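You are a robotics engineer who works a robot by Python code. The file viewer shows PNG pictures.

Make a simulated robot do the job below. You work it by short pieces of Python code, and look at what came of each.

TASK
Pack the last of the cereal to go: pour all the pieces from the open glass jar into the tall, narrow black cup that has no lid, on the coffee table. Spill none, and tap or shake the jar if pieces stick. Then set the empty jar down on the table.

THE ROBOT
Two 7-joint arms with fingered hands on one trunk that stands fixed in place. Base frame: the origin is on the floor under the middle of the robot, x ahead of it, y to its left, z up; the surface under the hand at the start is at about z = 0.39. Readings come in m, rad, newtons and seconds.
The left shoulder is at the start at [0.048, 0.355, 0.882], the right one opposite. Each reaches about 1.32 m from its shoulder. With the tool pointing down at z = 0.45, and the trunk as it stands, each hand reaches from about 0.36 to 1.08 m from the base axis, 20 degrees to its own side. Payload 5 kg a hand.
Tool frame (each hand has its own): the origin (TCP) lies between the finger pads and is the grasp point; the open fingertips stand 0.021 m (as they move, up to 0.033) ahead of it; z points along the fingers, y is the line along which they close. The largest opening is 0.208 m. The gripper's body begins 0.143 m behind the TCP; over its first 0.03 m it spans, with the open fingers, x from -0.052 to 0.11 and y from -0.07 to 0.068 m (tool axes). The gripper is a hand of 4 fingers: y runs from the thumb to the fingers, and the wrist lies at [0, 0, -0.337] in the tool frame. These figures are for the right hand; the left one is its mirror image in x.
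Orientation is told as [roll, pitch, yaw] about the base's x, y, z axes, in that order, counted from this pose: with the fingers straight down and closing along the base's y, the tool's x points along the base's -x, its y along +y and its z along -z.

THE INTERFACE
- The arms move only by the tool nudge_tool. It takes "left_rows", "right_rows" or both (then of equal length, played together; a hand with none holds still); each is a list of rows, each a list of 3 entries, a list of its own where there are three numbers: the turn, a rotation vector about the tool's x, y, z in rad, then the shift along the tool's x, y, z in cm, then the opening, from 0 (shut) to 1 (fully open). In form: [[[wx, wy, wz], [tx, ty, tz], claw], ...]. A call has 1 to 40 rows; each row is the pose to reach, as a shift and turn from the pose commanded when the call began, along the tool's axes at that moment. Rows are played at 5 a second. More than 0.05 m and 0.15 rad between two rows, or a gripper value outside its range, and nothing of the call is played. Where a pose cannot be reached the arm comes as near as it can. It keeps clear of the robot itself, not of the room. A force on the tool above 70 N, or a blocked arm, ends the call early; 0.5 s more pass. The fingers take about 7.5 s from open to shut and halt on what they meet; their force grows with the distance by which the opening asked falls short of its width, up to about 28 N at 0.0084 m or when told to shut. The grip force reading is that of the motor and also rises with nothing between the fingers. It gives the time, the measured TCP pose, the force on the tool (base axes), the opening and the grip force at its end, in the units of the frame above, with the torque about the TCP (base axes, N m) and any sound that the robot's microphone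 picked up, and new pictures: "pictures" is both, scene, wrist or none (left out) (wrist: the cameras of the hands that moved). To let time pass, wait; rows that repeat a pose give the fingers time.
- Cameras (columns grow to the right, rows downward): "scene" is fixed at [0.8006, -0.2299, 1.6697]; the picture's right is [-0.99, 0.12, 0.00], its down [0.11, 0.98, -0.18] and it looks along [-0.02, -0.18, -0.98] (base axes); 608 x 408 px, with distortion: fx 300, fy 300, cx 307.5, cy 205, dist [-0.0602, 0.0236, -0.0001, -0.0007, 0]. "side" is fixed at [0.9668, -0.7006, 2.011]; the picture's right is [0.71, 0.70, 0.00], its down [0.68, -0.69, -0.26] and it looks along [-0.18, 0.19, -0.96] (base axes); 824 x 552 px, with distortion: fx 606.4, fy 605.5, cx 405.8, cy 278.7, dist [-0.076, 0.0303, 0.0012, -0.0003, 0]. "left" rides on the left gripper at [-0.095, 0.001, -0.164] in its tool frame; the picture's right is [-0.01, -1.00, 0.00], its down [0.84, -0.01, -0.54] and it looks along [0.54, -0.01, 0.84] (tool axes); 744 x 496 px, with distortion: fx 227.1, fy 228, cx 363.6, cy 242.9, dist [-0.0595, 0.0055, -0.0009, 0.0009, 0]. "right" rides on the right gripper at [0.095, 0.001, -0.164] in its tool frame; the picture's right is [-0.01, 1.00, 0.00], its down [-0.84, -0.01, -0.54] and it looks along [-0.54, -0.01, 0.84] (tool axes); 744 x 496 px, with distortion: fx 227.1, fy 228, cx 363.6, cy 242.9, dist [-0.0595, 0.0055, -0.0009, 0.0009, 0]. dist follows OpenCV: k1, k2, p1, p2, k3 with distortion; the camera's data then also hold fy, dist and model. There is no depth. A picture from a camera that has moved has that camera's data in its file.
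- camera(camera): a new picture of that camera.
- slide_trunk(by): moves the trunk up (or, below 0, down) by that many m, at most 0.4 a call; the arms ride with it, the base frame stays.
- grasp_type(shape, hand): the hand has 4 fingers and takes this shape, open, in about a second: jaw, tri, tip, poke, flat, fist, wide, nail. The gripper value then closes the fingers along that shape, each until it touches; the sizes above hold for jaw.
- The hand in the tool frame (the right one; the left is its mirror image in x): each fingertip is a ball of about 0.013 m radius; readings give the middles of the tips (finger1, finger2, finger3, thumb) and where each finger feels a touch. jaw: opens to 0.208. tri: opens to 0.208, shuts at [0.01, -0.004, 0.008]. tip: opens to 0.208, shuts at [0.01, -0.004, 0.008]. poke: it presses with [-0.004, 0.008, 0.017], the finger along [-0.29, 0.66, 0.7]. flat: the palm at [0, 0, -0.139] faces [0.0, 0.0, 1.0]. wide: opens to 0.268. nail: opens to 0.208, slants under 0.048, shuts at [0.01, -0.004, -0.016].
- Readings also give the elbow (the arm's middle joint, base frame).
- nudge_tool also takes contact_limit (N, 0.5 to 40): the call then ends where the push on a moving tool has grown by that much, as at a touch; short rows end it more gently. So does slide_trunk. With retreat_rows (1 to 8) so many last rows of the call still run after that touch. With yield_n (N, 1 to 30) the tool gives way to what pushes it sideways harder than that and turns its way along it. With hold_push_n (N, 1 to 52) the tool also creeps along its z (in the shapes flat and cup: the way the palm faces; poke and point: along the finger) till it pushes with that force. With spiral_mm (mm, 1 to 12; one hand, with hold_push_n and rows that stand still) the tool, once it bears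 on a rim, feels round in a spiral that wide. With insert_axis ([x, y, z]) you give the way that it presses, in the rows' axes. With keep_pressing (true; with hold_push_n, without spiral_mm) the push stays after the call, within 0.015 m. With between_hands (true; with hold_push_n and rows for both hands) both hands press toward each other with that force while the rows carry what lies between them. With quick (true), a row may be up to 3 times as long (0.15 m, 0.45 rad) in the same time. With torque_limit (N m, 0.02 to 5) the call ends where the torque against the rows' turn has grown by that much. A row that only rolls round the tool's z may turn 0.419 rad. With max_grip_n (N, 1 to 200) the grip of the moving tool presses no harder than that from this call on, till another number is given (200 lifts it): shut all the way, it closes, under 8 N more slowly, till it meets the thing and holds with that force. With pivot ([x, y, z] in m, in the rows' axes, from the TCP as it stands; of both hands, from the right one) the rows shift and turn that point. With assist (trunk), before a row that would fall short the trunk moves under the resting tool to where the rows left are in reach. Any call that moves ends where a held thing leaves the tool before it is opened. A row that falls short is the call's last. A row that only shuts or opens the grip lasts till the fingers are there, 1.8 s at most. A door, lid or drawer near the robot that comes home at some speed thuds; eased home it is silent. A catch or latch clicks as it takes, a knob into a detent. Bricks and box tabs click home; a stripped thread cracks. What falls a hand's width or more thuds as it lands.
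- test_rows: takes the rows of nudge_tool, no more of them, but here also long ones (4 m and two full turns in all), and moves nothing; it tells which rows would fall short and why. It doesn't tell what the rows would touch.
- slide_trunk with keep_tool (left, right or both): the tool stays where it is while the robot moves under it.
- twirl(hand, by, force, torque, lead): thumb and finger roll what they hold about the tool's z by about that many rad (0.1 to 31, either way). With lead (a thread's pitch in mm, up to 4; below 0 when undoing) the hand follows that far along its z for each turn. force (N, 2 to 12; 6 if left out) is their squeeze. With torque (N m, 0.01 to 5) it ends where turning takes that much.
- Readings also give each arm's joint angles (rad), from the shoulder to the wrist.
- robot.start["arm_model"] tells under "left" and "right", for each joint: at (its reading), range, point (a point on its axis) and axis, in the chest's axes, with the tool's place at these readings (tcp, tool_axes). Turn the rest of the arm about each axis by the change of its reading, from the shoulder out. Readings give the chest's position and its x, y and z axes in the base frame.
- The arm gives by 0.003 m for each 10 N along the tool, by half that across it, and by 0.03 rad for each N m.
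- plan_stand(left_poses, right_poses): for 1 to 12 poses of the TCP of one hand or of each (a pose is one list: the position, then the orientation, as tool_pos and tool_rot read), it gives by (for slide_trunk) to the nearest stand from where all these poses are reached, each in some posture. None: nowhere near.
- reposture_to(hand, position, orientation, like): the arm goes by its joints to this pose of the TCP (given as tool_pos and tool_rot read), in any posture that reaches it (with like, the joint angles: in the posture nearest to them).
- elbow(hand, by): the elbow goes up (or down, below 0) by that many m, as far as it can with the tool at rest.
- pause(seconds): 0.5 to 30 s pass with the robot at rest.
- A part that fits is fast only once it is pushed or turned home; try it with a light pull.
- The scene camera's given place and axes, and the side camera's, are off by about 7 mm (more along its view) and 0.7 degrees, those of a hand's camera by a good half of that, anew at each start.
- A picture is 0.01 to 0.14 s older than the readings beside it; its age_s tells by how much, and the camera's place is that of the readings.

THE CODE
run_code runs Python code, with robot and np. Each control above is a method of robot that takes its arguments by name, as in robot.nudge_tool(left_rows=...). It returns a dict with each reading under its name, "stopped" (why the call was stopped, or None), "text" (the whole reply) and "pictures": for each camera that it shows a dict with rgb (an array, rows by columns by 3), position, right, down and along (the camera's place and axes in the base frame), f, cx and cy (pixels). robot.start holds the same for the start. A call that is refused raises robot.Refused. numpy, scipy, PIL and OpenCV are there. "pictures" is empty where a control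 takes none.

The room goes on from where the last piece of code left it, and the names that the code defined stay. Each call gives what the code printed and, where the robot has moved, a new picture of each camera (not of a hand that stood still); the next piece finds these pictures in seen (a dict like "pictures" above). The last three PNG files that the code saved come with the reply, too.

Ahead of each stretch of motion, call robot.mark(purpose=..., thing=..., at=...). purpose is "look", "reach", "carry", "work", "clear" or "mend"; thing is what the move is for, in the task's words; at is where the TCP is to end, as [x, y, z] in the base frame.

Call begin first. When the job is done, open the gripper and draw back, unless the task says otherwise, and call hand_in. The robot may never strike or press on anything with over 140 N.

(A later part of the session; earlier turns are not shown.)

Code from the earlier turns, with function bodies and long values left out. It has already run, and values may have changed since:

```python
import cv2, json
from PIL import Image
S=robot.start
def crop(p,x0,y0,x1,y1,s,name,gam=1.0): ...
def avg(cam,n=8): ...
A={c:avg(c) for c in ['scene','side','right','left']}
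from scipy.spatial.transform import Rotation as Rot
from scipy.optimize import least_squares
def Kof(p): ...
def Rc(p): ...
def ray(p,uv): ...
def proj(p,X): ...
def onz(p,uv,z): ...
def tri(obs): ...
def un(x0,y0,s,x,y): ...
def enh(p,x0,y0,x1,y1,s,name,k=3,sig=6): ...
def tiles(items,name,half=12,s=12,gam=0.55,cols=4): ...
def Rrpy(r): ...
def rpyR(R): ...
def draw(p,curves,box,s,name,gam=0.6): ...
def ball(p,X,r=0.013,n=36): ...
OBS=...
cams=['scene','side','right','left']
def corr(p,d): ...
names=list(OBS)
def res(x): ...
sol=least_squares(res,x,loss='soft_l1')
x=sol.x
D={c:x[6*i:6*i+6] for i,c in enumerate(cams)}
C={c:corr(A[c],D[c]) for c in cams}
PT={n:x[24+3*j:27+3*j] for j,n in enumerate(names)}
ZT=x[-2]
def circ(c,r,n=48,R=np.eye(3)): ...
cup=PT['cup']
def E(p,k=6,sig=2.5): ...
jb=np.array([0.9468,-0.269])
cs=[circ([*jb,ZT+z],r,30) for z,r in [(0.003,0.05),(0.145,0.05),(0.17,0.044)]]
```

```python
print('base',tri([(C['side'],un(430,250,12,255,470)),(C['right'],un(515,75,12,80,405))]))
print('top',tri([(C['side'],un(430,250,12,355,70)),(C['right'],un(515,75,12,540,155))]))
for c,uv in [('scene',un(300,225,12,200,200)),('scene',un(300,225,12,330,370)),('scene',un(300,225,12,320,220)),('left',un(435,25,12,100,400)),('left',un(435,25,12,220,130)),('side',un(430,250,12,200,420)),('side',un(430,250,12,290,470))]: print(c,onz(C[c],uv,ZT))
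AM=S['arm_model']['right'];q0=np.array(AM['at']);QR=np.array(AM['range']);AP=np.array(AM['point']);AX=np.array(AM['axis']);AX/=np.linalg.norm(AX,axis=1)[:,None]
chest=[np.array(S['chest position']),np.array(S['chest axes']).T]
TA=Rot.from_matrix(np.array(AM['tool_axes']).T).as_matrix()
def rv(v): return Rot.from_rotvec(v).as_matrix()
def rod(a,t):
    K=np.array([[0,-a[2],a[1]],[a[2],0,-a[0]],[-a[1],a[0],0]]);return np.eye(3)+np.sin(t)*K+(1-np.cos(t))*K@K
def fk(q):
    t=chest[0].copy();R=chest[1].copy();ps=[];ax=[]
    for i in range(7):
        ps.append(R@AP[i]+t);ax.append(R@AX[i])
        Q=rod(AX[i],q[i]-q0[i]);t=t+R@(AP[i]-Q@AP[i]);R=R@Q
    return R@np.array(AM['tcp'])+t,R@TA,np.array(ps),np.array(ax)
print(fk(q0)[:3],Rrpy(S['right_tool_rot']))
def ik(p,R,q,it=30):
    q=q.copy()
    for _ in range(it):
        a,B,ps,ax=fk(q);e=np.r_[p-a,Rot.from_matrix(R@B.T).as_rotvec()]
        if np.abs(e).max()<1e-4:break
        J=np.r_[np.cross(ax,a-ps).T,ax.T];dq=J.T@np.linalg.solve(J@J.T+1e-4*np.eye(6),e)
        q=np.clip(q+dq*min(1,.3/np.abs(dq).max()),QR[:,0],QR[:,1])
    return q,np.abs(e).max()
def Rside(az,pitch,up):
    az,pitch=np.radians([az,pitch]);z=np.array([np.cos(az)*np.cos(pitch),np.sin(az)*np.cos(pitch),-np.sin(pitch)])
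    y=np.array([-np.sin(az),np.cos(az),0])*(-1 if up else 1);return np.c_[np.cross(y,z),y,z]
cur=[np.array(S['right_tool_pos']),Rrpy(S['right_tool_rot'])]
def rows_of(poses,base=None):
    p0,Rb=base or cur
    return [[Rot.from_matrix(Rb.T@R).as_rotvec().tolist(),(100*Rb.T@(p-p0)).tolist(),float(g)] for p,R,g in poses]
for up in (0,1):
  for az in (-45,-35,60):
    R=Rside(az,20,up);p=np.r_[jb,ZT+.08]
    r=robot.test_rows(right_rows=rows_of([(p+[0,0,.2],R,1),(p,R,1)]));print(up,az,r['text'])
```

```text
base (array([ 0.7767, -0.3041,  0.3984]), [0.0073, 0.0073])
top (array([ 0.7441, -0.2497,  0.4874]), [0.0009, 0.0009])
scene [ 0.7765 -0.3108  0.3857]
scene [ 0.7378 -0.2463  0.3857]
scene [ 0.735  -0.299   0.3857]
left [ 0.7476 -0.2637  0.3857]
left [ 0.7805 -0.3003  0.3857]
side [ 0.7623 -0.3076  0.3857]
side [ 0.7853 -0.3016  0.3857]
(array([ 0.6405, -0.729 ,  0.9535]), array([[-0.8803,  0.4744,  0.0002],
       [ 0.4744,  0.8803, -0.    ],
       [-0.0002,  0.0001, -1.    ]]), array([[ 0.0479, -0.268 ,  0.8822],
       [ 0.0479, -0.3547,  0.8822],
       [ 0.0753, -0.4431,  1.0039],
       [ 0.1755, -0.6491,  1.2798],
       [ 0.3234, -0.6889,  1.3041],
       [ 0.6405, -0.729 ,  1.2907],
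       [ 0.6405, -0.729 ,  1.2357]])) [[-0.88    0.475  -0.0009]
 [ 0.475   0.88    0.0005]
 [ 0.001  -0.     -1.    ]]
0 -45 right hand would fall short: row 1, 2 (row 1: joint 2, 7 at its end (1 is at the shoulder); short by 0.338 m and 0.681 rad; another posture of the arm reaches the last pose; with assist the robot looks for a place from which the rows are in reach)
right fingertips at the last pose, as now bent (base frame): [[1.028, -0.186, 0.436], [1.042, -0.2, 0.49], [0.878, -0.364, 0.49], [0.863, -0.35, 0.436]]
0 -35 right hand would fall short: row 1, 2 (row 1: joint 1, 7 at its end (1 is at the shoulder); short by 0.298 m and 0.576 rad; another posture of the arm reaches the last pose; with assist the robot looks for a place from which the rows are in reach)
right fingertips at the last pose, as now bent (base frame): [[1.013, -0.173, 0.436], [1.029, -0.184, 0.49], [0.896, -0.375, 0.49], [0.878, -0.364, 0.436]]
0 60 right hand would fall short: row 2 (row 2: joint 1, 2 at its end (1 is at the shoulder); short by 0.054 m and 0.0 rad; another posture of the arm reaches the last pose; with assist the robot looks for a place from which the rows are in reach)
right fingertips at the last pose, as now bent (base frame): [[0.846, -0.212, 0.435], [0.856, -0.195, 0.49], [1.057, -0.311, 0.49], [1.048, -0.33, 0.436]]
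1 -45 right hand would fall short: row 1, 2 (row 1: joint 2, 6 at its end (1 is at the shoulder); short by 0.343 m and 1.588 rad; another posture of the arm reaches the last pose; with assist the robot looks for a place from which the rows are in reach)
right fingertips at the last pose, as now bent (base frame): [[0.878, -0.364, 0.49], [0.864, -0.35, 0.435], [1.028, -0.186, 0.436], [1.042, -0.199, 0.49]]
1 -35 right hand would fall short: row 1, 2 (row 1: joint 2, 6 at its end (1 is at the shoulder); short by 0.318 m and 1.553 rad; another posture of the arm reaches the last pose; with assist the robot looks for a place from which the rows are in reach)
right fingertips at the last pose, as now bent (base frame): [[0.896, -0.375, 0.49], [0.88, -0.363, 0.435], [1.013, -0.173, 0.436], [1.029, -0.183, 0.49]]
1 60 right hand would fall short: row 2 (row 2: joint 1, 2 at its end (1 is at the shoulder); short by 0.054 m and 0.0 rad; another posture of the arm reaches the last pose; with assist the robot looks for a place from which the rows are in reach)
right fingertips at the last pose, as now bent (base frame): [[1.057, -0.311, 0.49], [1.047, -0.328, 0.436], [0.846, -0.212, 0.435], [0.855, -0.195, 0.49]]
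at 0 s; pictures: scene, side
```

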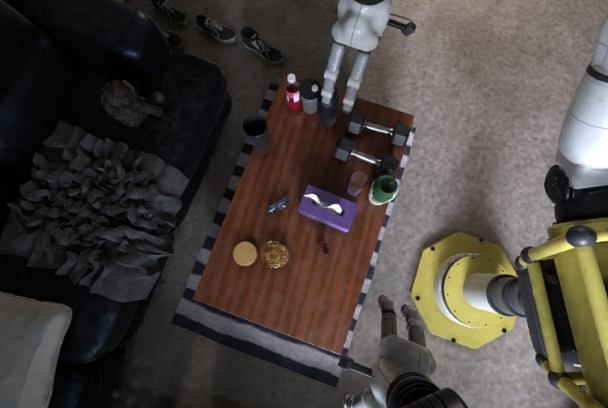

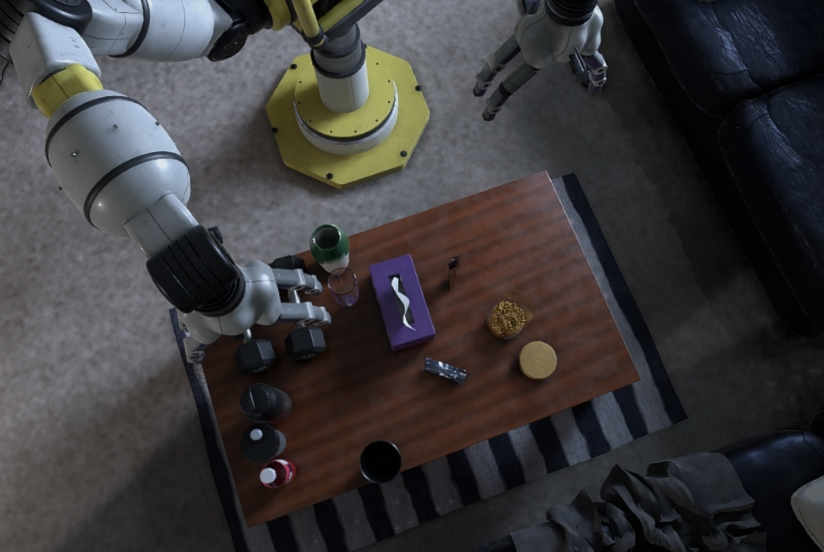

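```python
def dcyl(Pn,c,r,zt):
    a=np.hypot(Pn[:,0]-c[0],Pn[:,1]-c[1])-r;b=Pn[:,2]-zt
    return np.hypot(np.maximum(a,0),np.maximum(b,0))+np.minimum(np.maximum(a,b),0)
bc=np.mean([PT[k] for k in('b1','b2','b3','b4')],0);bu=PT['b4']-PT['b1'];bu/=np.linalg.norm(bu);bv=np.array([-bu[1],bu[0],0])
def dbox(Pn):
    d=np.c_[np.abs((Pn-bc)@bu)-.114,np.abs((Pn-bc)@bv)-.058,Pn[:,2]-.474];return np.linalg.norm(np.maximum(d,0),axis=1)+np.minimum(d.max(1),0)
OB=dict(orn1=((.765,-.30),.025,.475),orn2=((.745,-.265),.025,.495),vase=((.493,-.476),.055,.592),glass=((.587,-.521),.04,.54),cola=((.808,-.961),.035,.59),shk=((.735,-.925),.05,.57),bot=((.669,-.866),.05,.61),tissue=((.72,-.44),.06,.53),lid=((1.08,-.292),.052,.417),candy=((.923,-.483),.06,.41),cup=((.9658,-.7601),.048,.61))
def clear(Pn,r,skip=()):
    o={k:(dcyl(Pn,*v)-r).min() for k,v in OB.items() if k not in skip}
    o['box']=(dbox(Pn)-r).min();o['table']=(Pn[:,2]-ZT-r).min()
    Q=Pn.copy();Q[:,2]*=-1;o['left']=(dcyl(Q,(.675,0),.14,-.905)-r).min()
    return o
def handsph(w=0.14):
    s=[]
    for sx in(-1,1):
        for sy in(-1,1):
            for y,z,r in[(w/2+.013,.008,.013),(w/2+.02,-.025,.02),(w/2+.02,-.06,.022),(w/4+.035,-.1,.022),(.045,-.15,.029),(.04,-.19,.029)]: s.append([sx*.029,sy*y,z,r])
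    s+=[[0,0,-.21,.058],[0,0,-.25,.055],[0,0,-.29,.055],[0,0,-.337,.07],[.097,0,-.166,.02]]
    return np.array(s)
def hclear(p,R,w=.14,skip=()):
    s=handsph(w);return clear(s[:,:3]@R.T+p,s[:,3],skip)
def aclear(q):
    _,_,ps,_=fk(q);t=np.linspace(0,1,9)[:,None]
    Pn=np.r_[ps[1]+t*(ps[3]-ps[1]),ps[3]+t*(ps[5]-ps[3])];r=np.r_[[.09]*9,.085,.07,.07,.085,.09,.085,.06,.055,.07]
    return clear(Pn,r)
def mn(o,n=2): return [(k,round(float(o[k]),3)) for k in sorted(o,key=o.get)[:n]]
for pitch in (10,15,20,25,30):
    for az in (-50,-40,-30,-20,0,50,70,85):
        print(pitch,az,mn(hclear(np.r_[jb,ZT+.075],Rside(az,pitch,1))),mn(hclear(np.r_[jb,ZT+.075],Rside(az,pitch,0))))
rng=np.random.default_rng(0)
for up in (1,0):
  p=np.r_[jb,ZT+.075];R=Rside(-40,15,up);L=[]
  for i in range(60):
    q,e=ik(p,R,rng.uniform(QR[:,0],QR[:,1]),60)
    if e<1e-3:L.append(q)
  L.sort(key=lambda q:q[2])
  for q in L: print(up,q.round(2),fk(q)[2][3].round(2),mn(aclear(q)))
```

```text
.017)] [('tissue', -0.048), ('box', -0.017)]
15 70 [('box', -0.018), ('lid', 0.001)] [('candy', -0.02), ('box', -0.018)]
15 85 [('lid', 0.001), ('box', 0.021)] [('candy', -0.02), ('lid', 0.001)]
20 -50 [('orn1', 0.027), ('table', 0.032)] [('table', 0.021), ('orn1', 0.027)]
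20 -40 [('orn1', 0.025), ('orn2', 0.028)] [('table', 0.021), ('orn1', 0.025)]
20 -30 [('orn2', 0.004), ('orn1', 0.014)] [('orn2', 0.004), ('orn1', 0.014)]
20 -20 [('orn2', -0.026), ('orn1', -0.005)] [('orn2', -0.026), ('orn1', -0.005)]
20 0 [('orn2', -0.02), ('orn1', -0.016)] [('orn2', -0.032), ('orn1', -0.016)]
20 50 [('tissue', -0.032), ('box', -0.001)] [('tissue', -0.032), ('box', -0.003)]
20 70 [('box', -0.003), ('lid', 0.001)] [('candy', -0.004), ('box', -0.003)]
20 85 [('lid', 0.001), ('box', 0.025)] [('candy', -0.004), ('lid', 0.001)]
25 -50 [('orn1', 0.027), ('table', 0.032)] [('orn1', 0.027), ('table', 0.032)]
25 -40 [('orn1', 0.026), ('orn2', 0.028)] [('orn1', 0.026), ('orn2', 0.028)]
25 -30 [('orn2', 0.006), ('orn1', 0.015)] [('orn2', 0.006), ('orn1', 0.015)]
25 -20 [('orn2', -0.009), ('orn1', 0.003)] [('orn2', -0.009), ('orn1', 0.003)]
25 0 [('orn2', -0.004), ('orn1', -0.003)] [('orn2', -0.034), ('orn1', -0.013)]
25 50 [('tissue', -0.013), ('orn1', 0.015)] [('tissue', -0.013), ('box', -0.006)]
25 70 [('lid', 0.002), ('box', 0.014)] [('lid', 0.002), ('candy', 0.013)]
25 85 [('lid', 0.001), ('box', 0.031)] [('lid', 0.001), ('candy', 0.013)]
30 -50 [('orn1', 0.027), ('table', 0.033)] [('orn1', 0.027), ('table', 0.033)]
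30 -40 [('orn1', 0.026), ('orn2', 0.031)] [('orn1', 0.026), ('orn2', 0.031)]
30 -30 [('orn2', 0.011), ('orn1', 0.017)] [('orn2', 0.011), ('orn1', 0.017)]
30 -20 [('orn2', 0.001), ('orn1', 0.014)] [('orn2', 0.001), ('orn1', 0.014)]
30 0 [('orn1', 0.01), ('orn2', 0.011)] [('orn2', -0.035), ('orn1', -0.012)]
30 50 [('tissue', 0.007), ('orn1', 0.018)] [('box', -0.006), ('tissue', 0.007)]
30 70 [('lid', 0.003), ('orn1', 0.027)] [('lid', 0.003), ('box', 0.019)]
30 85 [('lid', 0.002), ('table', 0.033)] [('lid', 0.002), ('candy', 0.03)]
1 [ 1.82 -0.04 -2.57  1.43  0.83 -1.53 -2.17] [ 0.56 -0.31  0.92] [('left', 0.068), ('table', 0.092)]
1 [ 1.57  0.2  -2.12  1.43 -2.74  1.75  0.67] [ 0.55 -0.43  0.81] [('table', 0.092), ('orn2', 0.095)]
1 [ 1.54  0.22 -2.07  1.43 -2.79  1.76  0.64] [ 0.54 -0.43  0.79] [('orn2', 0.09), ('table', 0.092)]
1 [ 1.49  0.24 -1.99  1.43 -2.86  1.78  0.58] [ 0.54 -0.44  0.77] [('orn2', 0.083), ('vase', 0.087)]
1 [ 1.49  0.24 -1.99  1.43 -2.86  1.78  0.58] [ 0.54 -0.44  0.77] [('orn2', 0.083), ('vase', 0.087)]
1 [ 1.38  0.28 -1.82  1.44  0.12 -1.81 -2.68] [ 0.52 -0.46  0.72] [('vase', 0.041), ('orn2', 0.071)]
1 [ 1.36  0.28 -1.8   1.44  0.1  -1.81 -2.7 ] [ 0.52 -0.46  0.72] [('vase', 0.034), ('orn2', 0.069)]
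1 [ 1.2   0.3  -1.56  1.44 -0.13 -1.81 -2.88] [ 0.49 -0.47  0.65] [('vase', -0.032), ('glass', 0.041)]
1 [ 1.08  0.29 -1.39  1.43  2.86  1.78  0.14] [ 0.46 -0.47  0.61] [('vase', -0.076), ('glass', 0.026)]
1 [ 1.08  0.29 -1.38  1.44 -0.29 -1.78 -3.  ] [ 0.46 -0.46  0.6 ] [('vase', -0.078), ('glass', 0.026)]
1 [ 0.8   0.18 -0.96  1.44 -0.66 -1.64  3.  ] [ 0.39 -0.41  0.51] [('vase', -0.024), ('table', 0.03)]
1 [ 0.8   0.18 -0.96  1.44 -0.66 -1.64  3.  ] [ 0.39 -0.41  0.51] [('vase', -0.023), ('table', 0.03)]
1 [ 0.8   0.18 -0.96  1.44 -0.66 -1.64  3.  ] [ 0.39 -0.41  0.51] [('vase', -0.023), ('table', 0.03)]
1 [ 0.8   0.18 -0.96  1.44 -0.66 -1.64  3.  ] [ 0.39 -0.41  0.51] [('vase', -0.023), ('table', 0.03)]
1 [ 0.8   0.18 -0.96  1.44 -0.66 -1.64  3.  ] [ 0.39 -0.41  0.51] [('vase', -0.023), ('table', 0.03)]
1 [ 0.78  0.16 -0.92  1.44 -0.7  -1.62  2.98] [ 0.38 -0.41  0.5 ] [('vase', -0.013), ('table', 0.023)]
1 [ 0.65  0.04 -0.69  1.44 -0.9  -1.48  2.84] [ 0.34 -0.35  0.46] [('table', -0.016), ('vase', 0.058)]
1 [ 0.63  0.01 -0.65  1.43  2.21  1.46 -0.32] [ 0.33 -0.34  0.46] [('table', -0.02), ('vase', 0.069)]
1 [ 0.5  -0.24 -0.31  1.43 -1.23 -1.18  2.68] [ 0.27 -0.22  0.44] [('table', -0.035), ('orn2', 0.123)]
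1 [ 0.48 -0.29 -0.25  1.43  1.86  1.13 -0.49] [ 0.26 -0.2   0.44] [('table', -0.032), ('orn2', 0.123)]
1 [ 0.48 -0.32 -0.22  1.43  1.83  1.1  -0.49] [ 0.25 -0.19  0.45] [('table', -0.03), ('orn2', 0.123)]
1 [ 0.46 -0.4  -0.12  1.43 -1.4  -1.01  2.63] [ 0.24 -0.15  0.46] [('table', -0.019), ('orn2', 0.123)]
1 [ 0.46 -0.4  -0.12  1.43 -1.4  -1.01  2.63] [ 0.24 -0.15  0.46] [('table', -0.019), ('orn2', 0.123)]
1 [ 0.46 -0.4  -0.12  1.43  1.74  1.01 -0.52] [ 0.24 -0.15  0.46] [('table', -0.019), ('orn2', 0.123)]
1 [ 0.46 -0.4  -0.12  1.43  1.74  1.01 -0.52] [ 0.24 -0.15  0.46] [('table', -0.019), ('orn2', 0.123)]
1 [ 0.46 -0.4  -0.12  1.43  1.74  1.01 -0.52] [ 0.24 -0.15  0.46] [('table', -0.019), ('orn2', 0.123)]
1 [ 0.46 -0.4  -0.12  1.43  1.74  1.01 -0.52] [ 0.24 -0.15  0.46] [('table', -0.019), ('orn2', 0.123)]
0 [ 1.81 -0.03 -2.55  1.43  0.81 -1.54  0.97] [ 0.56 -0.32  0.92] [('left', 0.072), ('table', 0.092)]
0 [ 1.7   0.1  -2.35  1.43 -2.52  1.66 -2.31] [ 0.56 -0.38  0.87] [('table', 0.092), ('left', 0.117)]
0 [ 1.69  0.11 -2.32  1.43 -2.55  1.67 -2.33] [ 0.56 -0.38  0.86] [('table', 0.092), ('orn2', 0.115)]
0 [ 1.58  0.19 -2.14  1.44  0.43 -1.74  0.69] [ 0.55 -0.42  0.81] [('table', 0.092), ('orn2', 0.097)]
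0 [ 1.51  0.24 -2.02  1.43 -2.83  1.78 -2.54] [ 0.54 -0.44  0.78] [('orn2', 0.086), ('table', 0.092)]
0 [ 1.36  0.28 -1.79  1.44  0.1  -1.81  0.44] [ 0.52 -0.46  0.72] [('vase', 0.034), ('orn2', 0.069)]
0 [ 1.25  0.3  -1.63  1.44 -0.05 -1.81  0.32] [ 0.5  -0.47  0.67] [('vase', -0.011), ('glass', 0.055)]
0 [ 1.08  0.29 -1.39  1.43  2.86  1.78 -3.  ] [ 0.46 -0.47  0.61] [('vase', -0.076), ('glass', 0.026)]
0 [ 1.08  0.29 -1.39  1.43  2.86  1.78 -3.  ] [ 0.46 -0.47  0.61] [('vase', -0.076), ('glass', 0.026)]
0 [ 1.08  0.29 -1.38  1.43  2.86  1.78 -3.  ] [ 0.46 -0.46  0.6 ] [('vase', -0.078), ('glass', 0.026)]
0 [ 1.08  0.29 -1.38  1.43  2.86  1.78 -3.  ] [ 0.46 -0.46  0.6 ] [('vase', -0.078), ('glass', 0.026)]
0 [ 1.08  0.29 -1.38  1.43  2.86  1.78 -3.  ] [ 0.46 -0.46  0.6 ] [('vase', -0.078), ('glass', 0.026)]
0 [ 1.06  0.29 -1.36  1.44 -0.3  -1.78  0.13] [ 0.46 -0.46  0.6 ] [('vase', -0.082), ('glass', 0.026)]
0 [ 1.    0.27 -1.27  1.44 -0.39 -1.75  0.06] [ 0.44 -0.46  0.58] [('vase', -0.093), ('glass', 0.032)]
0 [ 0.98  0.27 -1.24  1.44 -0.41 -1.75  0.04] [ 0.44 -0.45  0.57] [('vase', -0.088), ('glass', 0.035)]
0 [ 0.85  0.21 -1.04  1.44 -0.59 -1.67 -0.09] [ 0.4  -0.43  0.52] [('vase', -0.043), ('table', 0.046)]
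0 [ 0.82  0.18 -0.98  1.44 -0.64 -1.65 -0.13] [ 0.39 -0.42  0.51] [('vase', -0.029), ('table', 0.034)]
0 [ 0.8   0.18 -0.96  1.43  2.48  1.64  3.  ] [ 0.39 -0.41  0.51] [('vase', -0.024), ('table', 0.03)]
0 [ 0.71  0.1  -0.8   1.44 -0.81 -1.55 -0.24] [ 0.36 -0.38  0.48] [('table', 0.0), ('vase', 0.023)]
0 [ 0.67  0.06 -0.72  1.44 -0.87 -1.5  -0.28] [ 0.34 -0.36  0.46] [('table', -0.011), ('vase', 0.046)]
0 [ 0.64  0.02 -0.67  1.44 -0.92 -1.47 -0.31] [ 0.33 -0.34  0.46] [('table', -0.019), ('vase', 0.065)]
0 [ 0.63  0.01 -0.64  1.44 -0.94 -1.45 -0.32] [ 0.33 -0.34  0.45] [('table', -0.022), ('vase', 0.073)]
0 [ 0.61 -0.02 -0.61  1.44 -0.98 -1.42 -0.34] [ 0.32 -0.32  0.45] [('table', -0.026), ('vase', 0.086)]
0 [ 0.48 -0.3  -0.24  1.43  1.85  1.12  2.65] [ 0.26 -0.19  0.44] [('table', -0.031), ('orn2', 0.123)]
0 [ 0.48 -0.31 -0.23  1.43 -1.3  -1.11 -0.49] [ 0.26 -0.19  0.45] [('table', -0.031), ('orn2', 0.123)]
0 [ 0.46 -0.4  -0.13  1.43  1.74  1.01  2.63] [ 0.24 -0.15  0.46] [('table', -0.02), ('orn2', 0.123)]
0 [ 0.46 -0.4  -0.12  1.43 -1.4  -1.01 -0.52] [ 0.24 -0.15  0.46] [('table', -0.019), ('orn2', 0.123)]
0 [ 0.46 -0.4  -0.12  1.43 -1.4  -1.01 -0.52] [ 0.24 -0.15  0.46] [('table', -0.019), ('orn2', 0.123)]
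0 [ 0.46 -0.4  -0.12  1.43 -1.4  -1.01 -0.52] [ 0.24 -0.15  0.46] [('table', -0.019), ('orn2', 0.123)]
0 [ 0.46 -0.4  -0.12  1.43 -1.4  -1.01 -0.52] [ 0.24 -0.15  0.46] [('table', -0.019), ('orn2', 0.123)]
0 [ 0.46 -0.4  -0.12  1.43  1.74  1.01  2.63] [ 0.24 -0.15  0.46] [('table', -0.019), ('orn2', 0.123)]
at 0 s; pictures: none, as the robot has not moved
```

```python
import time, os
print(os.cpu_count())
from scipy.spatial import cKDTree
RC_IN,RC_OUT=0.044,0.047
def prof_dist(r,z,prof):
    a=prof[:-1];b=prof[1:]-a;Pq=np.stack([r,z],1)[:,None,:]-a
    t=((Pq*b).sum(2)/(b*b).sum(1)).clip(0,1);d=Pq-t[...,None]*b;n=np.sqrt((d*d).sum(2));k=n.argmin(1);i=np.arange(len(r))
    return n[i,k],d[i,k]
def Ry(a): c,s=np.cos(a),np.sin(a);return np.array([[c,0,s],[0,1,0],[-s,0,c]])
JAR=dict(H=.168,rb=.051,rn=.045,zs=.14,zn=.15,t=.003)
def jouter(J): return np.array([[0,0],[J['rb'],0],[J['rb'],J['zs']],[J['rn'],J['zn']],[J['rn'],J['H']],[0,J['H']]])
def jinner(J): t=J['t'];return np.array([[0,.005],[J['rb']-t,.005],[J['rb']-t,J['zs']],[J['rn']-t,J['zn']],[J['rn']-t,J['H']],[J['rn'],J['H']],[J['rn'],J['zn']]])
CUPP=np.vstack([circ([0,0,0],RC_IN,120),circ([0,0,0],RC_OUT,120)]+[circ([0,0,-z],RC_OUT-z*.054,60) for z in (.01,.02,.04,.06,.1)])
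def jarpose(phi,s,h,J):
    R=Ry(np.radians(phi));return np.array([s,0,h])-R@[J['rn'],0,J['H']],R
def gap(phi,s,h,J):
    o,R=jarpose(phi,s,h,J);L=(CUPP-o)@R;return prof_dist(np.hypot(L[:,0],L[:,1]),L[:,2],jouter(J))[0].min()
def lowest(phi,s,J,cl=.004):
    h=.04
    while gap(phi,s,h-.0005,J)>cl and h>-.05:h-=.0005
    return h
for phi in (70,80,90,100,110,120,130,140,150,160,170): print(phi,[round(lowest(phi,s,JAR),4) for s in (-.04,-.035,-.03,-.025,-.02,-.015,-.01,0)])
def dem(traj,T,J,N=230,a=.005,muw=.35,mup=.5,mur=.25,e=.3,seed=0,off=(0,0,0),tmax=100):
    rng=np.random.default_rng(seed);dt=4e-4;kn=(np.pi/(9*dt))**2/2;cn=-2*np.log(e)/np.sqrt(np.pi**2+np.log(e)**2)*np.sqrt(kn*.5)
    g=np.array([[x,y,z] for z in np.arange(.012,.16,2.05*a) for x in np.arange(-.05,.05,2.05*a) for y in np.arange(-.05,.05,2.05*a) if np.hypot(x,y)<J['rb']-J['t']-a])[:N]+rng.normal(0,1e-4,(N,3))
    o,R=traj(0);X=g@R.T+o+off;V=rng.normal(0,.03,(N,3));W=np.zeros((N,3));I=.4*a*a
    pj=jinner(J);pc=np.array([[RC_IN-.004,-.08],[RC_IN,0],[RC_OUT,0],[RC_OUT-.004,-.08]]);nin=0;out=[];tin=[];t0=time.time()
    XI=np.zeros((N,N+2,3));RI=np.zeros((N,N+2,3));act=np.arange(N)
    def cr(a,b): return np.stack([a[:,1]*b[:,2]-a[:,2]*b[:,1],a[:,2]*b[:,0]-a[:,0]*b[:,2],a[:,0]*b[:,1]-a[:,1]*b[:,0]],1)
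    for k in range(int(T/dt)):
        if k%8==0:
            gone=(X[:,2]<-.05)&(X[:,0]>-.05)&(np.hypot(X[:,0],X[:,1])<RC_IN);lost=X[:,2]<-.2
            if gone.any() or lost.any():
                nin+=gone.sum();tin+=[k*dt]*gone.sum();out+=[(round(k*dt,2),x[:2].round(2)) for x in X[lost]];m=~(gone|lost);X,V,W,act=X[m],V[m],W[m],act[m]
            if len(X)==0 or time.time()-t0>tmax:break
            pr=cKDTree(X).query_pairs(2*a+.002,output_type='ndarray');n_=len(X)
        o2,R2=traj(k*dt);o2=o2+off
        if k==0:o,R=o2,R2
        d=X[pr[:,0]]-X[pr[:,1]];l=np.sqrt((d*d).sum(1));m=l<2*a;i=pr[m,0];j=pr[m,1];n=[d[m]/l[m,None]];ov=[2*a-l[m]];ii=[i];jj=[act[j]];vo=[V[j]];wo=[W[j]]
        for w,(oo,RR,pp) in enumerate([(o2,R2,pj),(np.zeros(3),np.eye(3),pc)]):
            L=(X-oo)@RR;r=np.hypot(L[:,0],L[:,1])+1e-9;ds,dv=prof_dist(r,L[:,2],pp);u=np.nonzero(ds<a)[0]
            nn=np.c_[dv[u,0]*L[u,0]/r[u],dv[u,0]*L[u,1]/r[u],dv[u,1]]/ds[u,None]
            n.append(nn@RR.T);ov.append(a-ds[u]);ii.append(u);jj.append(np.full(len(u),N+w));wo.append(np.zeros((len(u),3)))
            vo.append((X[u]-(L[u]@R.T+o))/dt if w==0 else np.zeros((len(u),3)))
        o,R=o2,R2;n,ov,ii,jj,vo,wo=[np.concatenate(z) for z in(n,ov,ii,jj,vo,wo)];npp=len(i)
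        vr=V[ii]-vo-a*cr(W[ii]+wo,n);vn=(vr*n).sum(1);vt=vr-vn[:,None]*n;fn=np.maximum(kn*ov-cn*vn,0);mu=np.r_[np.full(npp,mup),np.full(len(ii)-npp,muw)]
        xi=XI[act[ii],jj]+vt*dt;xi-=n*(xi*n).sum(1)[:,None];ft=-kn*.28*xi-.1*cn*vt;sc=np.minimum(1,mu*fn/(np.sqrt((ft*ft).sum(1))+1e-12))[:,None];ft*=sc;XI[act[ii],jj]=xi*sc
        wr=W[ii]-wo;ri=RI[act[ii],jj]+wr*dt;tr=-(kn*.1*ri+.05*cn*wr)*a*a;sc=np.minimum(1,mur*a*fn/(np.sqrt((tr*tr).sum(1))+1e-15))[:,None];tr*=sc;RI[act[ii],jj]=ri*sc
        f=fn[:,None]*n+ft;tq=-a*cr(n,ft);idx=np.r_[ii,j];FT=np.r_[np.c_[f,tq+tr],np.c_[-f[:npp],(tq-tr)[:npp]]]
        G=np.stack([np.bincount(idx,FT[:,c],n_) for c in range(6)],1).astype(float);G[:,2]-=9.81
        V+=G[:,:3]*dt;W+=G[:,3:]/I*dt;X+=V*dt
    return dict(nin=int(nin),out=out,left=len(X),t=np.percentile(tin,[0,10,50,90,100]).round(2) if tin else None,cpu=round(time.time()-t0,1))
def mktraj(ts,phs,sf,J,cl=.004):
    pg=np.arange(50,176,5.);sg=np.array([sf(p) for p in pg]);hg=np.array([lowest(p,s,J,cl) for p,s in zip(pg,sg)])
    def tr(t):
        p=np.interp(t,ts,phs);return jarpose(p,np.interp(p,pg,sg),np.interp(p,pg,hg),J)
    return tr
tr=mktraj([0,.3,1.3,6.3,7.3],[60,60,92,130,160],lambda p:np.interp(p,[130,170],[-.018,-.036]),JAR)
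print(dem(tr,7.6,JAR,tmax=40))
```

```text
2
70 [0.007, 0.009, 0.013, 0.019, 0.0205, 0.0225, 0.0245, 0.028]
80 [0.0055, 0.0065, 0.008, 0.0125, 0.015, 0.016, 0.017, 0.0185]
90 [0.0045, 0.0045, 0.0045, 0.0075, 0.01, 0.0105, 0.0105, 0.0105]
100 [0.0035, 0.0025, 0.002, 0.003, 0.005, 0.0055, 0.0045, 0.0025]
110 [0.003, 0.001, -0.0005, -0.001, -0.0, 0.0005, -0.0015, -0.005]
120 [0.0025, -0.0005, -0.003, -0.0045, -0.0045, -0.005, -0.008, -0.0135]
130 [0.002, -0.002, -0.0065, -0.008, -0.009, -0.011, -0.015, -0.014]
140 [0.0015, -0.0045, -0.01, -0.012, -0.0135, -0.0135, -0.013, -0.0105]
150 [0.0015, -0.006, -0.0095, -0.0105, -0.0105, -0.0095, -0.009, -0.007]
160 [0.001, -0.004, -0.006, -0.006, -0.006, -0.0055, -0.0045, -0.003]
170 [0.0015, -0.001, -0.0015, -0.001, -0.001, -0.0005, -0.0005, 0.0005]
{'nin': 230, 'out': [], 'left': 0, 't': array([1.81, 4.28, 5.62, 6.44, 6.85]), 'cpu': 7.0}
at 0 s; pictures: none, as the robot has not moved
```

```python
J2=dict(JAR,rb=.050,rn=.048,zs=.145)
t0=time.time()
for s in (-.026,-.018,-.010):
    for J,kw in [(JAR,dict(off=(0,.003,.002),muw=.25,mup=.35,mur=.1)),(J2,dict(off=(0,.003,.002),muw=.35)),(J2,dict(off=(0,.003,.002),muw=.2,mup=.4,mur=.3))]:
        tr=mktraj([0,.3,1.3,6.3,7.3],[60,60,92,135,160],lambda p:np.interp(p,[115,170],[s,-.04]),J)
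        r=dem(tr,7.6,J,tmax=20,**kw);print(s,J['rn'],kw,r['nin'],len(r['out']),r['out'][:3],r['left'],r['t'])
print(time.time()-t0)
```

```text
-0.026 0.045 {'off': (0, 0.003, 0.002), 'muw': 0.25, 'mup': 0.35, 'mur': 0.1} 230 0 [] 0 [2.04 3.34 4.1  4.85 5.86]
-0.026 0.048 {'off': (0, 0.003, 0.002), 'muw': 0.35} 230 0 [] 0 [3.07 3.58 4.45 4.72 5.01]
-0.026 0.048 {'off': (0, 0.003, 0.002), 'muw': 0.2, 'mup': 0.4, 'mur': 0.3} 230 0 [] 0 [1.9  2.75 3.24 3.61 5.27]
-0.018 0.045 {'off': (0, 0.003, 0.002), 'muw': 0.25, 'mup': 0.35, 'mur': 0.1} 230 0 [] 0 [1.91 3.37 4.09 5.15 5.73]
-0.018 0.048 {'off': (0, 0.003, 0.002), 'muw': 0.35} 230 0 [] 0 [1.9  3.63 4.33 4.67 5.11]
-0.018 0.048 {'off': (0, 0.003, 0.002), 'muw': 0.2, 'mup': 0.4, 'mur': 0.3} 230 0 [] 0 [1.95 2.75 3.24 3.59 3.83]
-0.01 0.045 {'off': (0, 0.003, 0.002), 'muw': 0.25, 'mup': 0.35, 'mur': 0.1} 230 0 [] 0 [2.89 3.25 4.17 4.8  5.93]
-0.01 0.048 {'off': (0, 0.003, 0.002), 'muw': 0.35} 230 0 [] 0 [1.83 3.71 4.32 4.65 4.95]
-0.01 0.048 {'off': (0, 0.003, 0.002), 'muw': 0.2, 'mup': 0.4, 'mur': 0.3} 230 0 [] 0 [1.92 2.8  3.22 3.57 3.79]
49.733330726623535
at 0 s; pictures: none, as the robot has not moved
```

```python
AZG,PITCH,HG,DZ=-42,13,0.072,0.004
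Rg=Rside(AZG,PITCH,1);pg=np.r_[jb,ZT+HG]+DZ*Rg[:,2]
def Rz(a): return rod(np.array([0,0,1.]),np.radians(a))
Rj0=Rz(AZG-90)
JT=[Rg.T@(np.r_[jb,ZT]-pg),Rg.T@Rj0]   # jar frame in the tool frame
def tool_of(o,Rj): R=Rj@JT[1].T;return o-R@JT[0],R
def pour_pose(phi,s,h,az,lat=0):
    o,R=jarpose(phi,s,h,JAR);Q=Rz(az-90);return tool_of(cup+Q@(o+[0,lat,0]),Q@R)
def family(p,R,q):
    q,e=ik(p,R,q,100);L=[]
    if e>1e-3:return L
    for sg in(1,-1):
        qq=q.copy();pn=None;M=[]
        for i in range(40):
            a,B,ps,ax=fk(qq);n=np.linalg.svd(np.r_[np.cross(ax,a-ps).T,ax.T])[2][-1]
            n=n*np.sign(n[2])*sg if pn is None else n*np.sign(n@pn);pn=n
            q2=qq+.25*n
            if np.any(q2<QR[:,0])|np.any(q2>QR[:,1]):break
            qq,e=ik(p,R,q2)
            if e>1e-3:break
            M.append(qq)
        L=L+[q]+M if sg==1 else M[::-1]+L
    return L
qg=np.array([1.65,.15,-2.25,1.43,-2.6,1.7,.75])
for nm,(p,R) in [('grasp',(pg,Rg)),('pre',(pg-.1*Rg[:,2]+[0,0,.03],Rg)),('up',(pg+[0,0,.13],Rg)),('up2',(pg+[-.06,.0,.2],Rside(-25,20,1)))]+[(f'pour{f}',pour_pose(f,-.02,.005,-24)) for f in(45,90,160)]:
    print(nm,p,mn(hclear(p,R,.102),3))
    for q in family(p,R,qg): print('   ',q.round(2),fk(q)[2][3].round(2),mn(aclear(q)))
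```

```text
grasp [ 0.9497 -0.2716  0.4568] [('table', 0.028), ('orn2', 0.033), ('orn1', 0.038)]
    [ 1.77 -0.04 -2.54  1.38 -2.34  1.59  0.95] [ 0.56 -0.32  0.9 ] [('table', 0.077), ('left', 0.084)]
    [ 1.7   0.05 -2.4   1.38 -2.47  1.67  0.87] [ 0.56 -0.35  0.86] [('table', 0.077), ('left', 0.112)]
    [ 1.63  0.12 -2.26  1.38 -2.61  1.73  0.77] [ 0.56 -0.39  0.83] [('table', 0.077), ('orn2', 0.097)]
    [ 1.54  0.18 -2.12  1.38 -2.75  1.78  0.68] [ 0.55 -0.41  0.79] [('table', 0.077), ('orn2', 0.084)]
pre [ 0.8773 -0.2064  0.5093] [('orn2', 0.014), ('orn1', 0.031), ('table', 0.081)]
    [ 1.91 -0.17 -2.56  1.55 -2.14  1.65  1.06] [ 0.54 -0.25  0.97] [('left', 0.006), ('table', 0.129)]
    [ 1.84 -0.08 -2.44  1.55 -2.27  1.75  0.99] [ 0.55 -0.29  0.94] [('left', 0.032), ('table', 0.129)]
    [ 1.76  0.01 -2.32  1.55 -2.4   1.84  0.9 ] [ 0.56 -0.33  0.9 ] [('left', 0.062), ('table', 0.129)]
    [ 1.68  0.08 -2.2   1.55 -2.54  1.91  0.8 ] [ 0.56 -0.36  0.86] [('left', 0.093), ('table', 0.129)]
    [ 1.59  0.13 -2.07  1.55 -2.69  1.97  0.7 ] [ 0.55 -0.39  0.82] [('left', 0.123), ('table', 0.129)]
up [ 0.9497 -0.2716  0.5868] [('orn2', 0.085), ('orn1', 0.095), ('tissue', 0.132)]
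    [ 1.96  0.03 -2.46  1.54 -2.28  1.62  0.87] [ 0.55 -0.34  1.  ] [('left', 0.009), ('orn2', 0.185)]
    [ 1.89  0.11 -2.33  1.54 -2.41  1.71  0.79] [ 0.55 -0.38  0.96] [('left', 0.035), ('orn2', 0.185)]
    [ 1.8   0.18 -2.2   1.54 -2.54  1.78  0.69] [ 0.55 -0.42  0.92] [('left', 0.06), ('orn2', 0.185)]
    [ 1.71  0.24 -2.06  1.54 -2.67  1.84  0.59] [ 0.55 -0.44  0.88] [('left', 0.085), ('vase', 0.175)]
    [ 1.61  0.28 -1.92  1.54 -2.81  1.89  0.48] [ 0.55 -0.46  0.83] [('left', 0.105), ('vase', 0.146)]
up2 [ 0.8897 -0.2716  0.6568] [('left', 0.064), ('tissue', 0.128), ('orn2', 0.139)]
    [ 2.21  0.23 -2.46  1.97 -2.41  1.45  0.84] [ 0.5  -0.45  1.11] [('left', 0.048), ('orn2', 0.253)]
    [ 2.12  0.33 -2.33  1.97 -2.49  1.54  0.73] [ 0.5  -0.49  1.07] [('left', 0.059), ('vase', 0.248)]
    [ 2.01  0.41 -2.19  1.97 -2.57  1.62  0.62] [ 0.51 -0.53  1.02] [('left', 0.064), ('vase', 0.225)]
    [ 1.9   0.47 -2.05  1.97 -2.66  1.69  0.51] [ 0.51 -0.56  0.96] [('left', 0.064), ('vase', 0.2)]
    [ 1.77  0.52 -1.91  1.97 -2.75  1.74  0.39] [ 0.51 -0.58  0.91] [('left', 0.064), ('vase', 0.172)]
    [ 1.65  0.55 -1.76  1.97 -2.84  1.78  0.28] [ 0.5  -0.59  0.86] [('left', 0.064), ('vase', 0.145)]
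pour45 [ 1.0183 -0.6518  0.5774] [('cup', -0.02), ('glass', 0.05), ('tissue', 0.053)]
pour90 [ 1.0169 -0.6549  0.6591] [('cup', 0.016), ('glass', 0.074), ('tissue', 0.09)]
pour160 [ 0.9737 -0.7518  0.7206] [('cup', 0.035), ('glass', 0.08), ('bot', 0.108)]
at 0 s; pictures: none, as the robot has not moved
```

```python
def sols(p,R,n=50):
    L=[]
    for i in range(n):
        q=rng.uniform(QR[:,0],QR[:,1]);q[:4]=[rng.uniform(.8,2.4),.7,rng.uniform(-2.56,-.8),1.5]
        q,e=ik(p,R,q,60)
        if e<1e-3 and min(aclear(q).values())>.02:L.append(q)
    return L
for az in (-45,-35,-24,-10,10):
    for f in (90,160):
        p,R=pour_pose(f,-.02,.005,az);L=sols(p,R)
        print('az',az,'phi',f,mn(hclear(p,R,.102),3))
        for sg in (1,-1):
            M=sorted([q for q in L if q[5]*sg>0],key=lambda q:q[2])
            for q in ([M[0],M[len(M)//2],M[-1]] if M else []): print('     ',q.round(2),fk(q)[2][3].round(2),mn(aclear(q),1))
```

```text
az -45 phi 90 [('cup', 0.016), ('tissue', 0.06), ('glass', 0.113)]
      [ 1.32  0.91 -1.48  1.51  2.84  1.18  1.8 ] [ 0.37 -0.73  0.76] [('tissue', 0.06)]
      [ 1.2   0.9  -1.3   1.51  2.8   1.15  1.71] [ 0.36 -0.73  0.73] [('vase', 0.055)]
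      [ 0.99  0.83 -0.96  1.51  2.71  1.09  1.54] [ 0.34 -0.71  0.66] [('vase', 0.023)]
      [ 1.98  0.68 -2.57  1.51  0.06 -1.25 -0.76] [ 0.45 -0.66  0.97] [('tissue', 0.06)]
      [ 1.78  0.83 -2.19  1.51 -0.09 -1.24 -1.  ] [ 0.41 -0.71  0.9 ] [('tissue', 0.06)]
      [ 1.12  0.88 -1.18  1.51 -0.38 -1.13 -1.49] [ 0.35 -0.73  0.71] [('vase', 0.044)]
az -45 phi 160 [('cup', 0.035), ('tissue', 0.056), ('glass', 0.078)]
      [ 1.74  0.95 -2.13  1.59  2.86  1.47 -2.94] [ 0.37 -0.75  0.88] [('tissue', 0.056)]
      [ 1.65  0.97 -2.01  1.59  2.82  1.45 -3.  ] [ 0.36 -0.76  0.86] [('tissue', 0.056)]
      [ 1.01  0.96 -1.08  1.59  2.53  1.28  2.93] [ 0.31 -0.75  0.7 ] [('vase', 0.047)]
      [ 1.99  0.79 -2.57  1.59 -0.07 -1.52  0.44] [ 0.41 -0.7   0.97] [('tissue', 0.056)]
      [ 1.69  0.96 -2.06  1.59 -0.3  -1.46  0.17] [ 0.37 -0.75  0.87] [('tissue', 0.056)]
      [ 0.88  0.91 -0.88  1.59 -0.68 -1.22 -0.29] [ 0.3  -0.74  0.66] [('vase', 0.034)]
az -35 phi 90 [('cup', 0.016), ('tissue', 0.065), ('glass', 0.084)]
      [ 1.42  1.02 -1.65  1.6   2.8   1.03  1.92] [ 0.34 -0.77  0.8 ] [('tissue', 0.065)]
      [ 1.31  1.02 -1.5   1.6   2.78  1.01  1.85] [ 0.33 -0.77  0.78] [('tissue', 0.065)]
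      [ 1.2   1.01 -1.34  1.6   2.76  0.98  1.78] [ 0.32 -0.77  0.75] [('tissue', 0.065)]
      [ 2.01  0.8  -2.57  1.6  -0.16 -1.14 -0.73] [ 0.41 -0.7   0.97] [('tissue', 0.065)]
      [ 1.39  1.02 -1.61  1.6  -0.34 -1.02 -1.24] [ 0.33 -0.77  0.8 ] [('tissue', 0.065)]
      [ 0.84  0.89 -0.8   1.6  -0.43 -0.88 -1.65] [ 0.29 -0.74  0.65] [('vase', 0.032)]
az -35 phi 160 [('cup', 0.035), ('glass', 0.067), ('tissue', 0.079)]
      [ 2.01  0.9  -2.57  1.64  2.86  1.37 -2.66] [ 0.37 -0.74  0.96] [('glass', 0.067)]
      [ 0.92  1.05 -0.99  1.64  2.49  1.07  3.  ] [ 0.26 -0.78  0.7 ] [('glass', 0.067)]
      [ 0.63  0.88 -0.52  1.64  2.4   0.91  2.77] [ 0.25 -0.73  0.6 ] [('vase', 0.036)]
      [ 2.01  0.9  -2.57  1.64 -0.29 -1.38  0.48] [ 0.37 -0.74  0.96] [('glass', 0.067)]
      [ 1.38  1.11 -1.63  1.64 -0.54 -1.21  0.08] [ 0.3  -0.79  0.8 ] [('glass', 0.067)]
      [ 0.6   0.83 -0.44  1.64 -0.76 -0.87 -0.42] [ 0.24 -0.72  0.58] [('vase', 0.028)]
az -24 phi 90 [('cup', 0.016), ('glass', 0.074), ('tissue', 0.09)]
      [ 2.03  0.93 -2.56  1.66  2.72  0.98  2.47] [ 0.36 -0.75  0.96] [('glass', 0.074)]
      [ 1.25  1.12 -1.44  1.66  2.67  0.78  1.92] [ 0.28 -0.8   0.78] [('glass', 0.074)]
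      [ 0.57  0.82 -0.39  1.66  2.85  0.57  1.15] [ 0.24 -0.72  0.58] [('vase', 0.03)]
      [ 2.03  0.93 -2.57  1.66 -0.42 -0.99 -0.66] [ 0.36 -0.75  0.96] [('glass', 0.074)]
      [ 1.64  1.1  -1.97  1.66 -0.47 -0.86 -0.99] [ 0.31 -0.79  0.86] [('glass', 0.074)]
      [ 0.56  0.8  -0.36  1.66 -0.28 -0.57 -2.04] [ 0.24 -0.71  0.57] [('vase', 0.026)]
az -24 phi 160 [('cup', 0.035), ('glass', 0.08), ('bot', 0.108)]
      [ 1.87  1.11 -2.32  1.66  2.55  1.13 -2.69] [ 0.3 -0.8  0.9] [('glass', 0.08)]
      [ 1.57  1.18 -1.9   1.66  2.49  1.04 -2.83] [ 0.27 -0.81  0.85] [('glass', 0.08)]
      [ 0.64  1.04 -0.62  1.66  2.39  0.74  3.  ] [ 0.21 -0.78  0.66] [('glass', 0.08)]
      [ 2.03  1.02 -2.57  1.66 -0.53 -1.19  0.56] [ 0.32 -0.78  0.95] [('glass', 0.08)]
      [ 1.37  1.2  -1.64  1.66 -0.68 -0.99  0.23] [ 0.26 -0.82  0.81] [('glass', 0.08)]
      [ 0.45  0.74 -0.15  1.66 -0.68 -0.51 -0.58] [ 0.21 -0.7   0.54] [('vase', 0.047)]
az -10 phi 90 [('cup', 0.016), ('bot', 0.091), ('glass', 0.097)]
      [ 2.05  1.07 -2.57  1.66  2.31  0.77  2.69] [ 0.3  -0.79  0.95] [('bot', 0.091)]
      [ 0.56  1.04 -0.5   1.66  2.86  0.28  1.37] [ 0.2  -0.78  0.65] [('bot', 0.091)]
      [ 0.45  0.86 -0.21  1.66 -2.86  0.28  0.61] [ 0.19 -0.73  0.57] [('vase', 0.078)]
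      [ 2.05  1.07 -2.57  1.67 -0.83 -0.77 -0.46] [ 0.3  -0.79  0.95] [('bot', 0.091)]
      [ 1.28  1.24 -1.51  1.67 -0.79 -0.49 -0.89] [ 0.23 -0.82  0.81] [('bot', 0.091)]
      [ 0.43  0.76 -0.1   1.67  0.5  -0.32 -2.85] [ 0.2  -0.7   0.54] [('vase', 0.064)]
az -10 phi 160 [('cup', 0.035), ('bot', 0.037), ('shk', 0.112)]
      [ 2.04  1.13 -2.57  1.6   2.26  0.97 -2.34] [ 0.28 -0.81  0.94] [('bot', 0.037)]
      [ 0.42  0.94 -0.21  1.6   2.27  0.25  3.  ] [ 0.18 -0.76  0.6 ] [('bot', 0.037)]
      [ 0.39  0.68  0.07  1.6  -2.86  0.15  1.59] [ 0.19 -0.68  0.51] [('bot', 0.037)]
      [ 2.04  1.13 -2.57  1.6  -0.89 -0.97  0.8 ] [ 0.28 -0.81  0.94] [('bot', 0.037)]
      [ 1.16  1.28 -1.38  1.6  -1.02 -0.67  0.52] [ 0.21 -0.83  0.8 ] [('bot', 0.037)]
      [ 0.39  0.69  0.06  1.6   0.22 -0.15 -1.48] [ 0.19 -0.68  0.52] [('bot', 0.037)]
az 10 phi 90 [('bot', -0.003), ('cup', 0.016), ('shk', 0.085)]
az 10 phi 160 [('bot', -0.031), ('cup', 0.035), ('shk', 0.041)]
at 0 s; pictures: none, as the robot has not moved
```

```python
qg=np.array([1.65,.15,-2.25,1.43,.53,-1.7,-2.38])
def jpath(qa,qb,show=True):
    pa,pb=fk(qa)[0],fk(qb)[0];dv=0
    for t in np.linspace(0,1,13):
        q=qa+t*(qb-qa);p,R,ps,_=fk(q);u=np.clip((p-pa)@(pb-pa)/((pb-pa)**2).sum(),0,1);d=np.linalg.norm(p-pa-u*(pb-pa));dv=max(dv,d)
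        if show:print(round(t,2),p.round(2),'dev',round(d,2),'z',R[:,2].round(2),'elb',ps[3].round(2),mn(hclear(p,R,.208),1),mn(aclear(q),1))
    return dv
ph=np.array([.89,-.235,.64]);Rh=Rside(-36,18,1)
for q in family(ph,Rh,qg): print(q.round(2),fk(q)[2][3].round(2),mn(aclear(q)),jpath(q0,q,False))
qh,e=ik(ph,Rh,qg);jpath(q0,qh)
for q in family(pg,Rg,qg): print(q.round(2),fk(q)[2][3].round(2),mn(aclear(q)))
```

```text
[ 2.19 -0.01 -2.49  1.79  0.99 -1.51 -2.2 ] [ 0.51 -0.33  1.1 ] [('left', -0.04), ('orn2', 0.263)] 0.3541377916041066
[ 2.1   0.09 -2.37  1.79  0.89 -1.63 -2.28] [ 0.52 -0.38  1.07] [('left', -0.021), ('orn2', 0.263)] 0.3714080773392227
[ 2.01  0.18 -2.25  1.79  0.78 -1.73 -2.37] [ 0.54 -0.42  1.02] [('left', -0.001), ('orn2', 0.263)] 0.39494136177205885
[ 1.91  0.25 -2.12  1.79  0.67 -1.81 -2.47] [ 0.54 -0.45  0.98] [('left', 0.018), ('vase', 0.239)] 0.41083408406915883
[ 1.8   0.3  -1.99  1.79  0.55 -1.88 -2.58] [ 0.54 -0.47  0.93] [('left', 0.038), ('vase', 0.21)] 0.42026381289106485
[ 1.69  0.34 -1.86  1.79  0.42 -1.94 -2.69] [ 0.54 -0.49  0.88] [('left', 0.056), ('vase', 0.177)] 0.42553624671101936
[ 1.58  0.36 -1.73  1.79  0.29 -1.98 -2.8 ] [ 0.53 -0.5   0.83] [('left', 0.074), ('vase', 0.145)] 0.43169809816733834
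0.0 [ 0.64 -0.73  0.95] dev 0.0 z [ 0. -0. -1.] elb [ 0.18 -0.65  1.28] [('bot', 0.323)] [('table', 0.406)]
0.08 [ 0.66 -0.81  0.92] dev 0.09 z [ 0.33  0.19 -0.93] elb [ 0.1  -0.73  1.23] [('bot', 0.249)] [('table', 0.406)]
0.17 [ 0.69 -0.87  0.87] dev 0.17 z [ 0.61  0.28 -0.74] elb [ 0.05 -0.79  1.15] [('bot', 0.192)] [('table', 0.406)]
0.25 [ 0.74 -0.91  0.82] dev 0.25 z [ 0.81  0.27 -0.53] elb [ 0.03 -0.83  1.06] [('cola', 0.156)] [('bot', 0.36)]
0.33 [ 0.79 -0.92  0.74] dev 0.32 z [ 0.92  0.19 -0.35] elb [ 0.04 -0.86  0.96] [('cola', 0.093)] [('bot', 0.235)]
0.42 [ 0.86 -0.89  0.66] dev 0.38 z [ 0.96  0.09 -0.27] elb [ 0.08 -0.86  0.87] [('bot', -0.018)] [('bot', 0.101)]
0.5 [ 0.93 -0.81  0.58] dev 0.41 z [ 0.96  0.02 -0.28] elb [ 0.15 -0.85  0.81] [('bot', -0.014)] [('bot', 0.008)]
0.58 [ 0.98 -0.68  0.53] dev 0.39 z [ 0.93 -0.02 -0.36] elb [ 0.23 -0.82  0.77] [('cup', -0.024)] [('bot', 0.078)]
0.67 [ 1.01 -0.53  0.5 ] dev 0.33 z [ 0.89 -0.04 -0.46] elb [ 0.32 -0.77  0.76] [('candy', -0.017)] [('tissue', 0.052)]
0.75 [ 1.01 -0.4   0.49] dev 0.25 z [ 0.83 -0.09 -0.55] elb [ 0.41 -0.7   0.78] [('table', -0.012)] [('vase', 0.051)]
0.83 [ 0.98 -0.3   0.51] dev 0.17 z [ 0.79 -0.2  -0.58] elb [ 0.48 -0.62  0.83] [('table', 0.009)] [('vase', 0.095)]
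0.92 [ 0.94 -0.25  0.56] dev 0.1 z [ 0.77 -0.37 -0.52] elb [ 0.52 -0.54  0.9 ] [('orn1', 0.016)] [('left', 0.097)]
1.0 [ 0.89 -0.24  0.64] dev 0.0 z [ 0.77 -0.56 -0.31] elb [ 0.54 -0.45  0.98] [('left', 0.091)] [('left', 0.018)]
[ 1.77 -0.04 -2.53  1.38  0.8  -1.59 -2.19] [ 0.56 -0.32  0.89] [('table', 0.077), ('left', 0.084)]
[ 1.7   0.05 -2.4   1.38  0.67 -1.67 -2.28] [ 0.56 -0.35  0.86] [('table', 0.077), ('orn2', 0.112)]
[ 1.62  0.12 -2.26  1.38  0.53 -1.73 -2.37] [ 0.56 -0.39  0.83] [('table', 0.077), ('orn2', 0.097)]
[ 1.54  0.18 -2.11  1.38  0.39 -1.78 -2.47] [ 0.55 -0.41  0.79] [('table', 0.077), ('orn2', 0.084)]
[ 1.45  0.22 -1.97  1.38  0.24 -1.81 -2.57] [ 0.54 -0.43  0.75] [('orn2', 0.072), ('vase', 0.072)]
[ 1.36  0.25 -1.83  1.38  0.1  -1.83 -2.67] [ 0.52 -0.45  0.71] [('vase', 0.033), ('orn2', 0.062)]
[ 1.26  0.27 -1.68  1.38 -0.04 -1.83 -2.78] [ 0.5  -0.45  0.68] [('vase', -0.006), ('orn2', 0.055)]
[ 1.17  0.27 -1.53  1.38 -0.18 -1.82 -2.88] [ 0.48 -0.46  0.64] [('vase', -0.045), ('glass', 0.037)]
[ 1.07  0.26 -1.38  1.38 -0.32 -1.79 -2.98] [ 0.46 -0.45  0.6 ] [('vase', -0.082), ('glass', 0.029)]
at 0 s; pictures: none, as the robot has not moved
```

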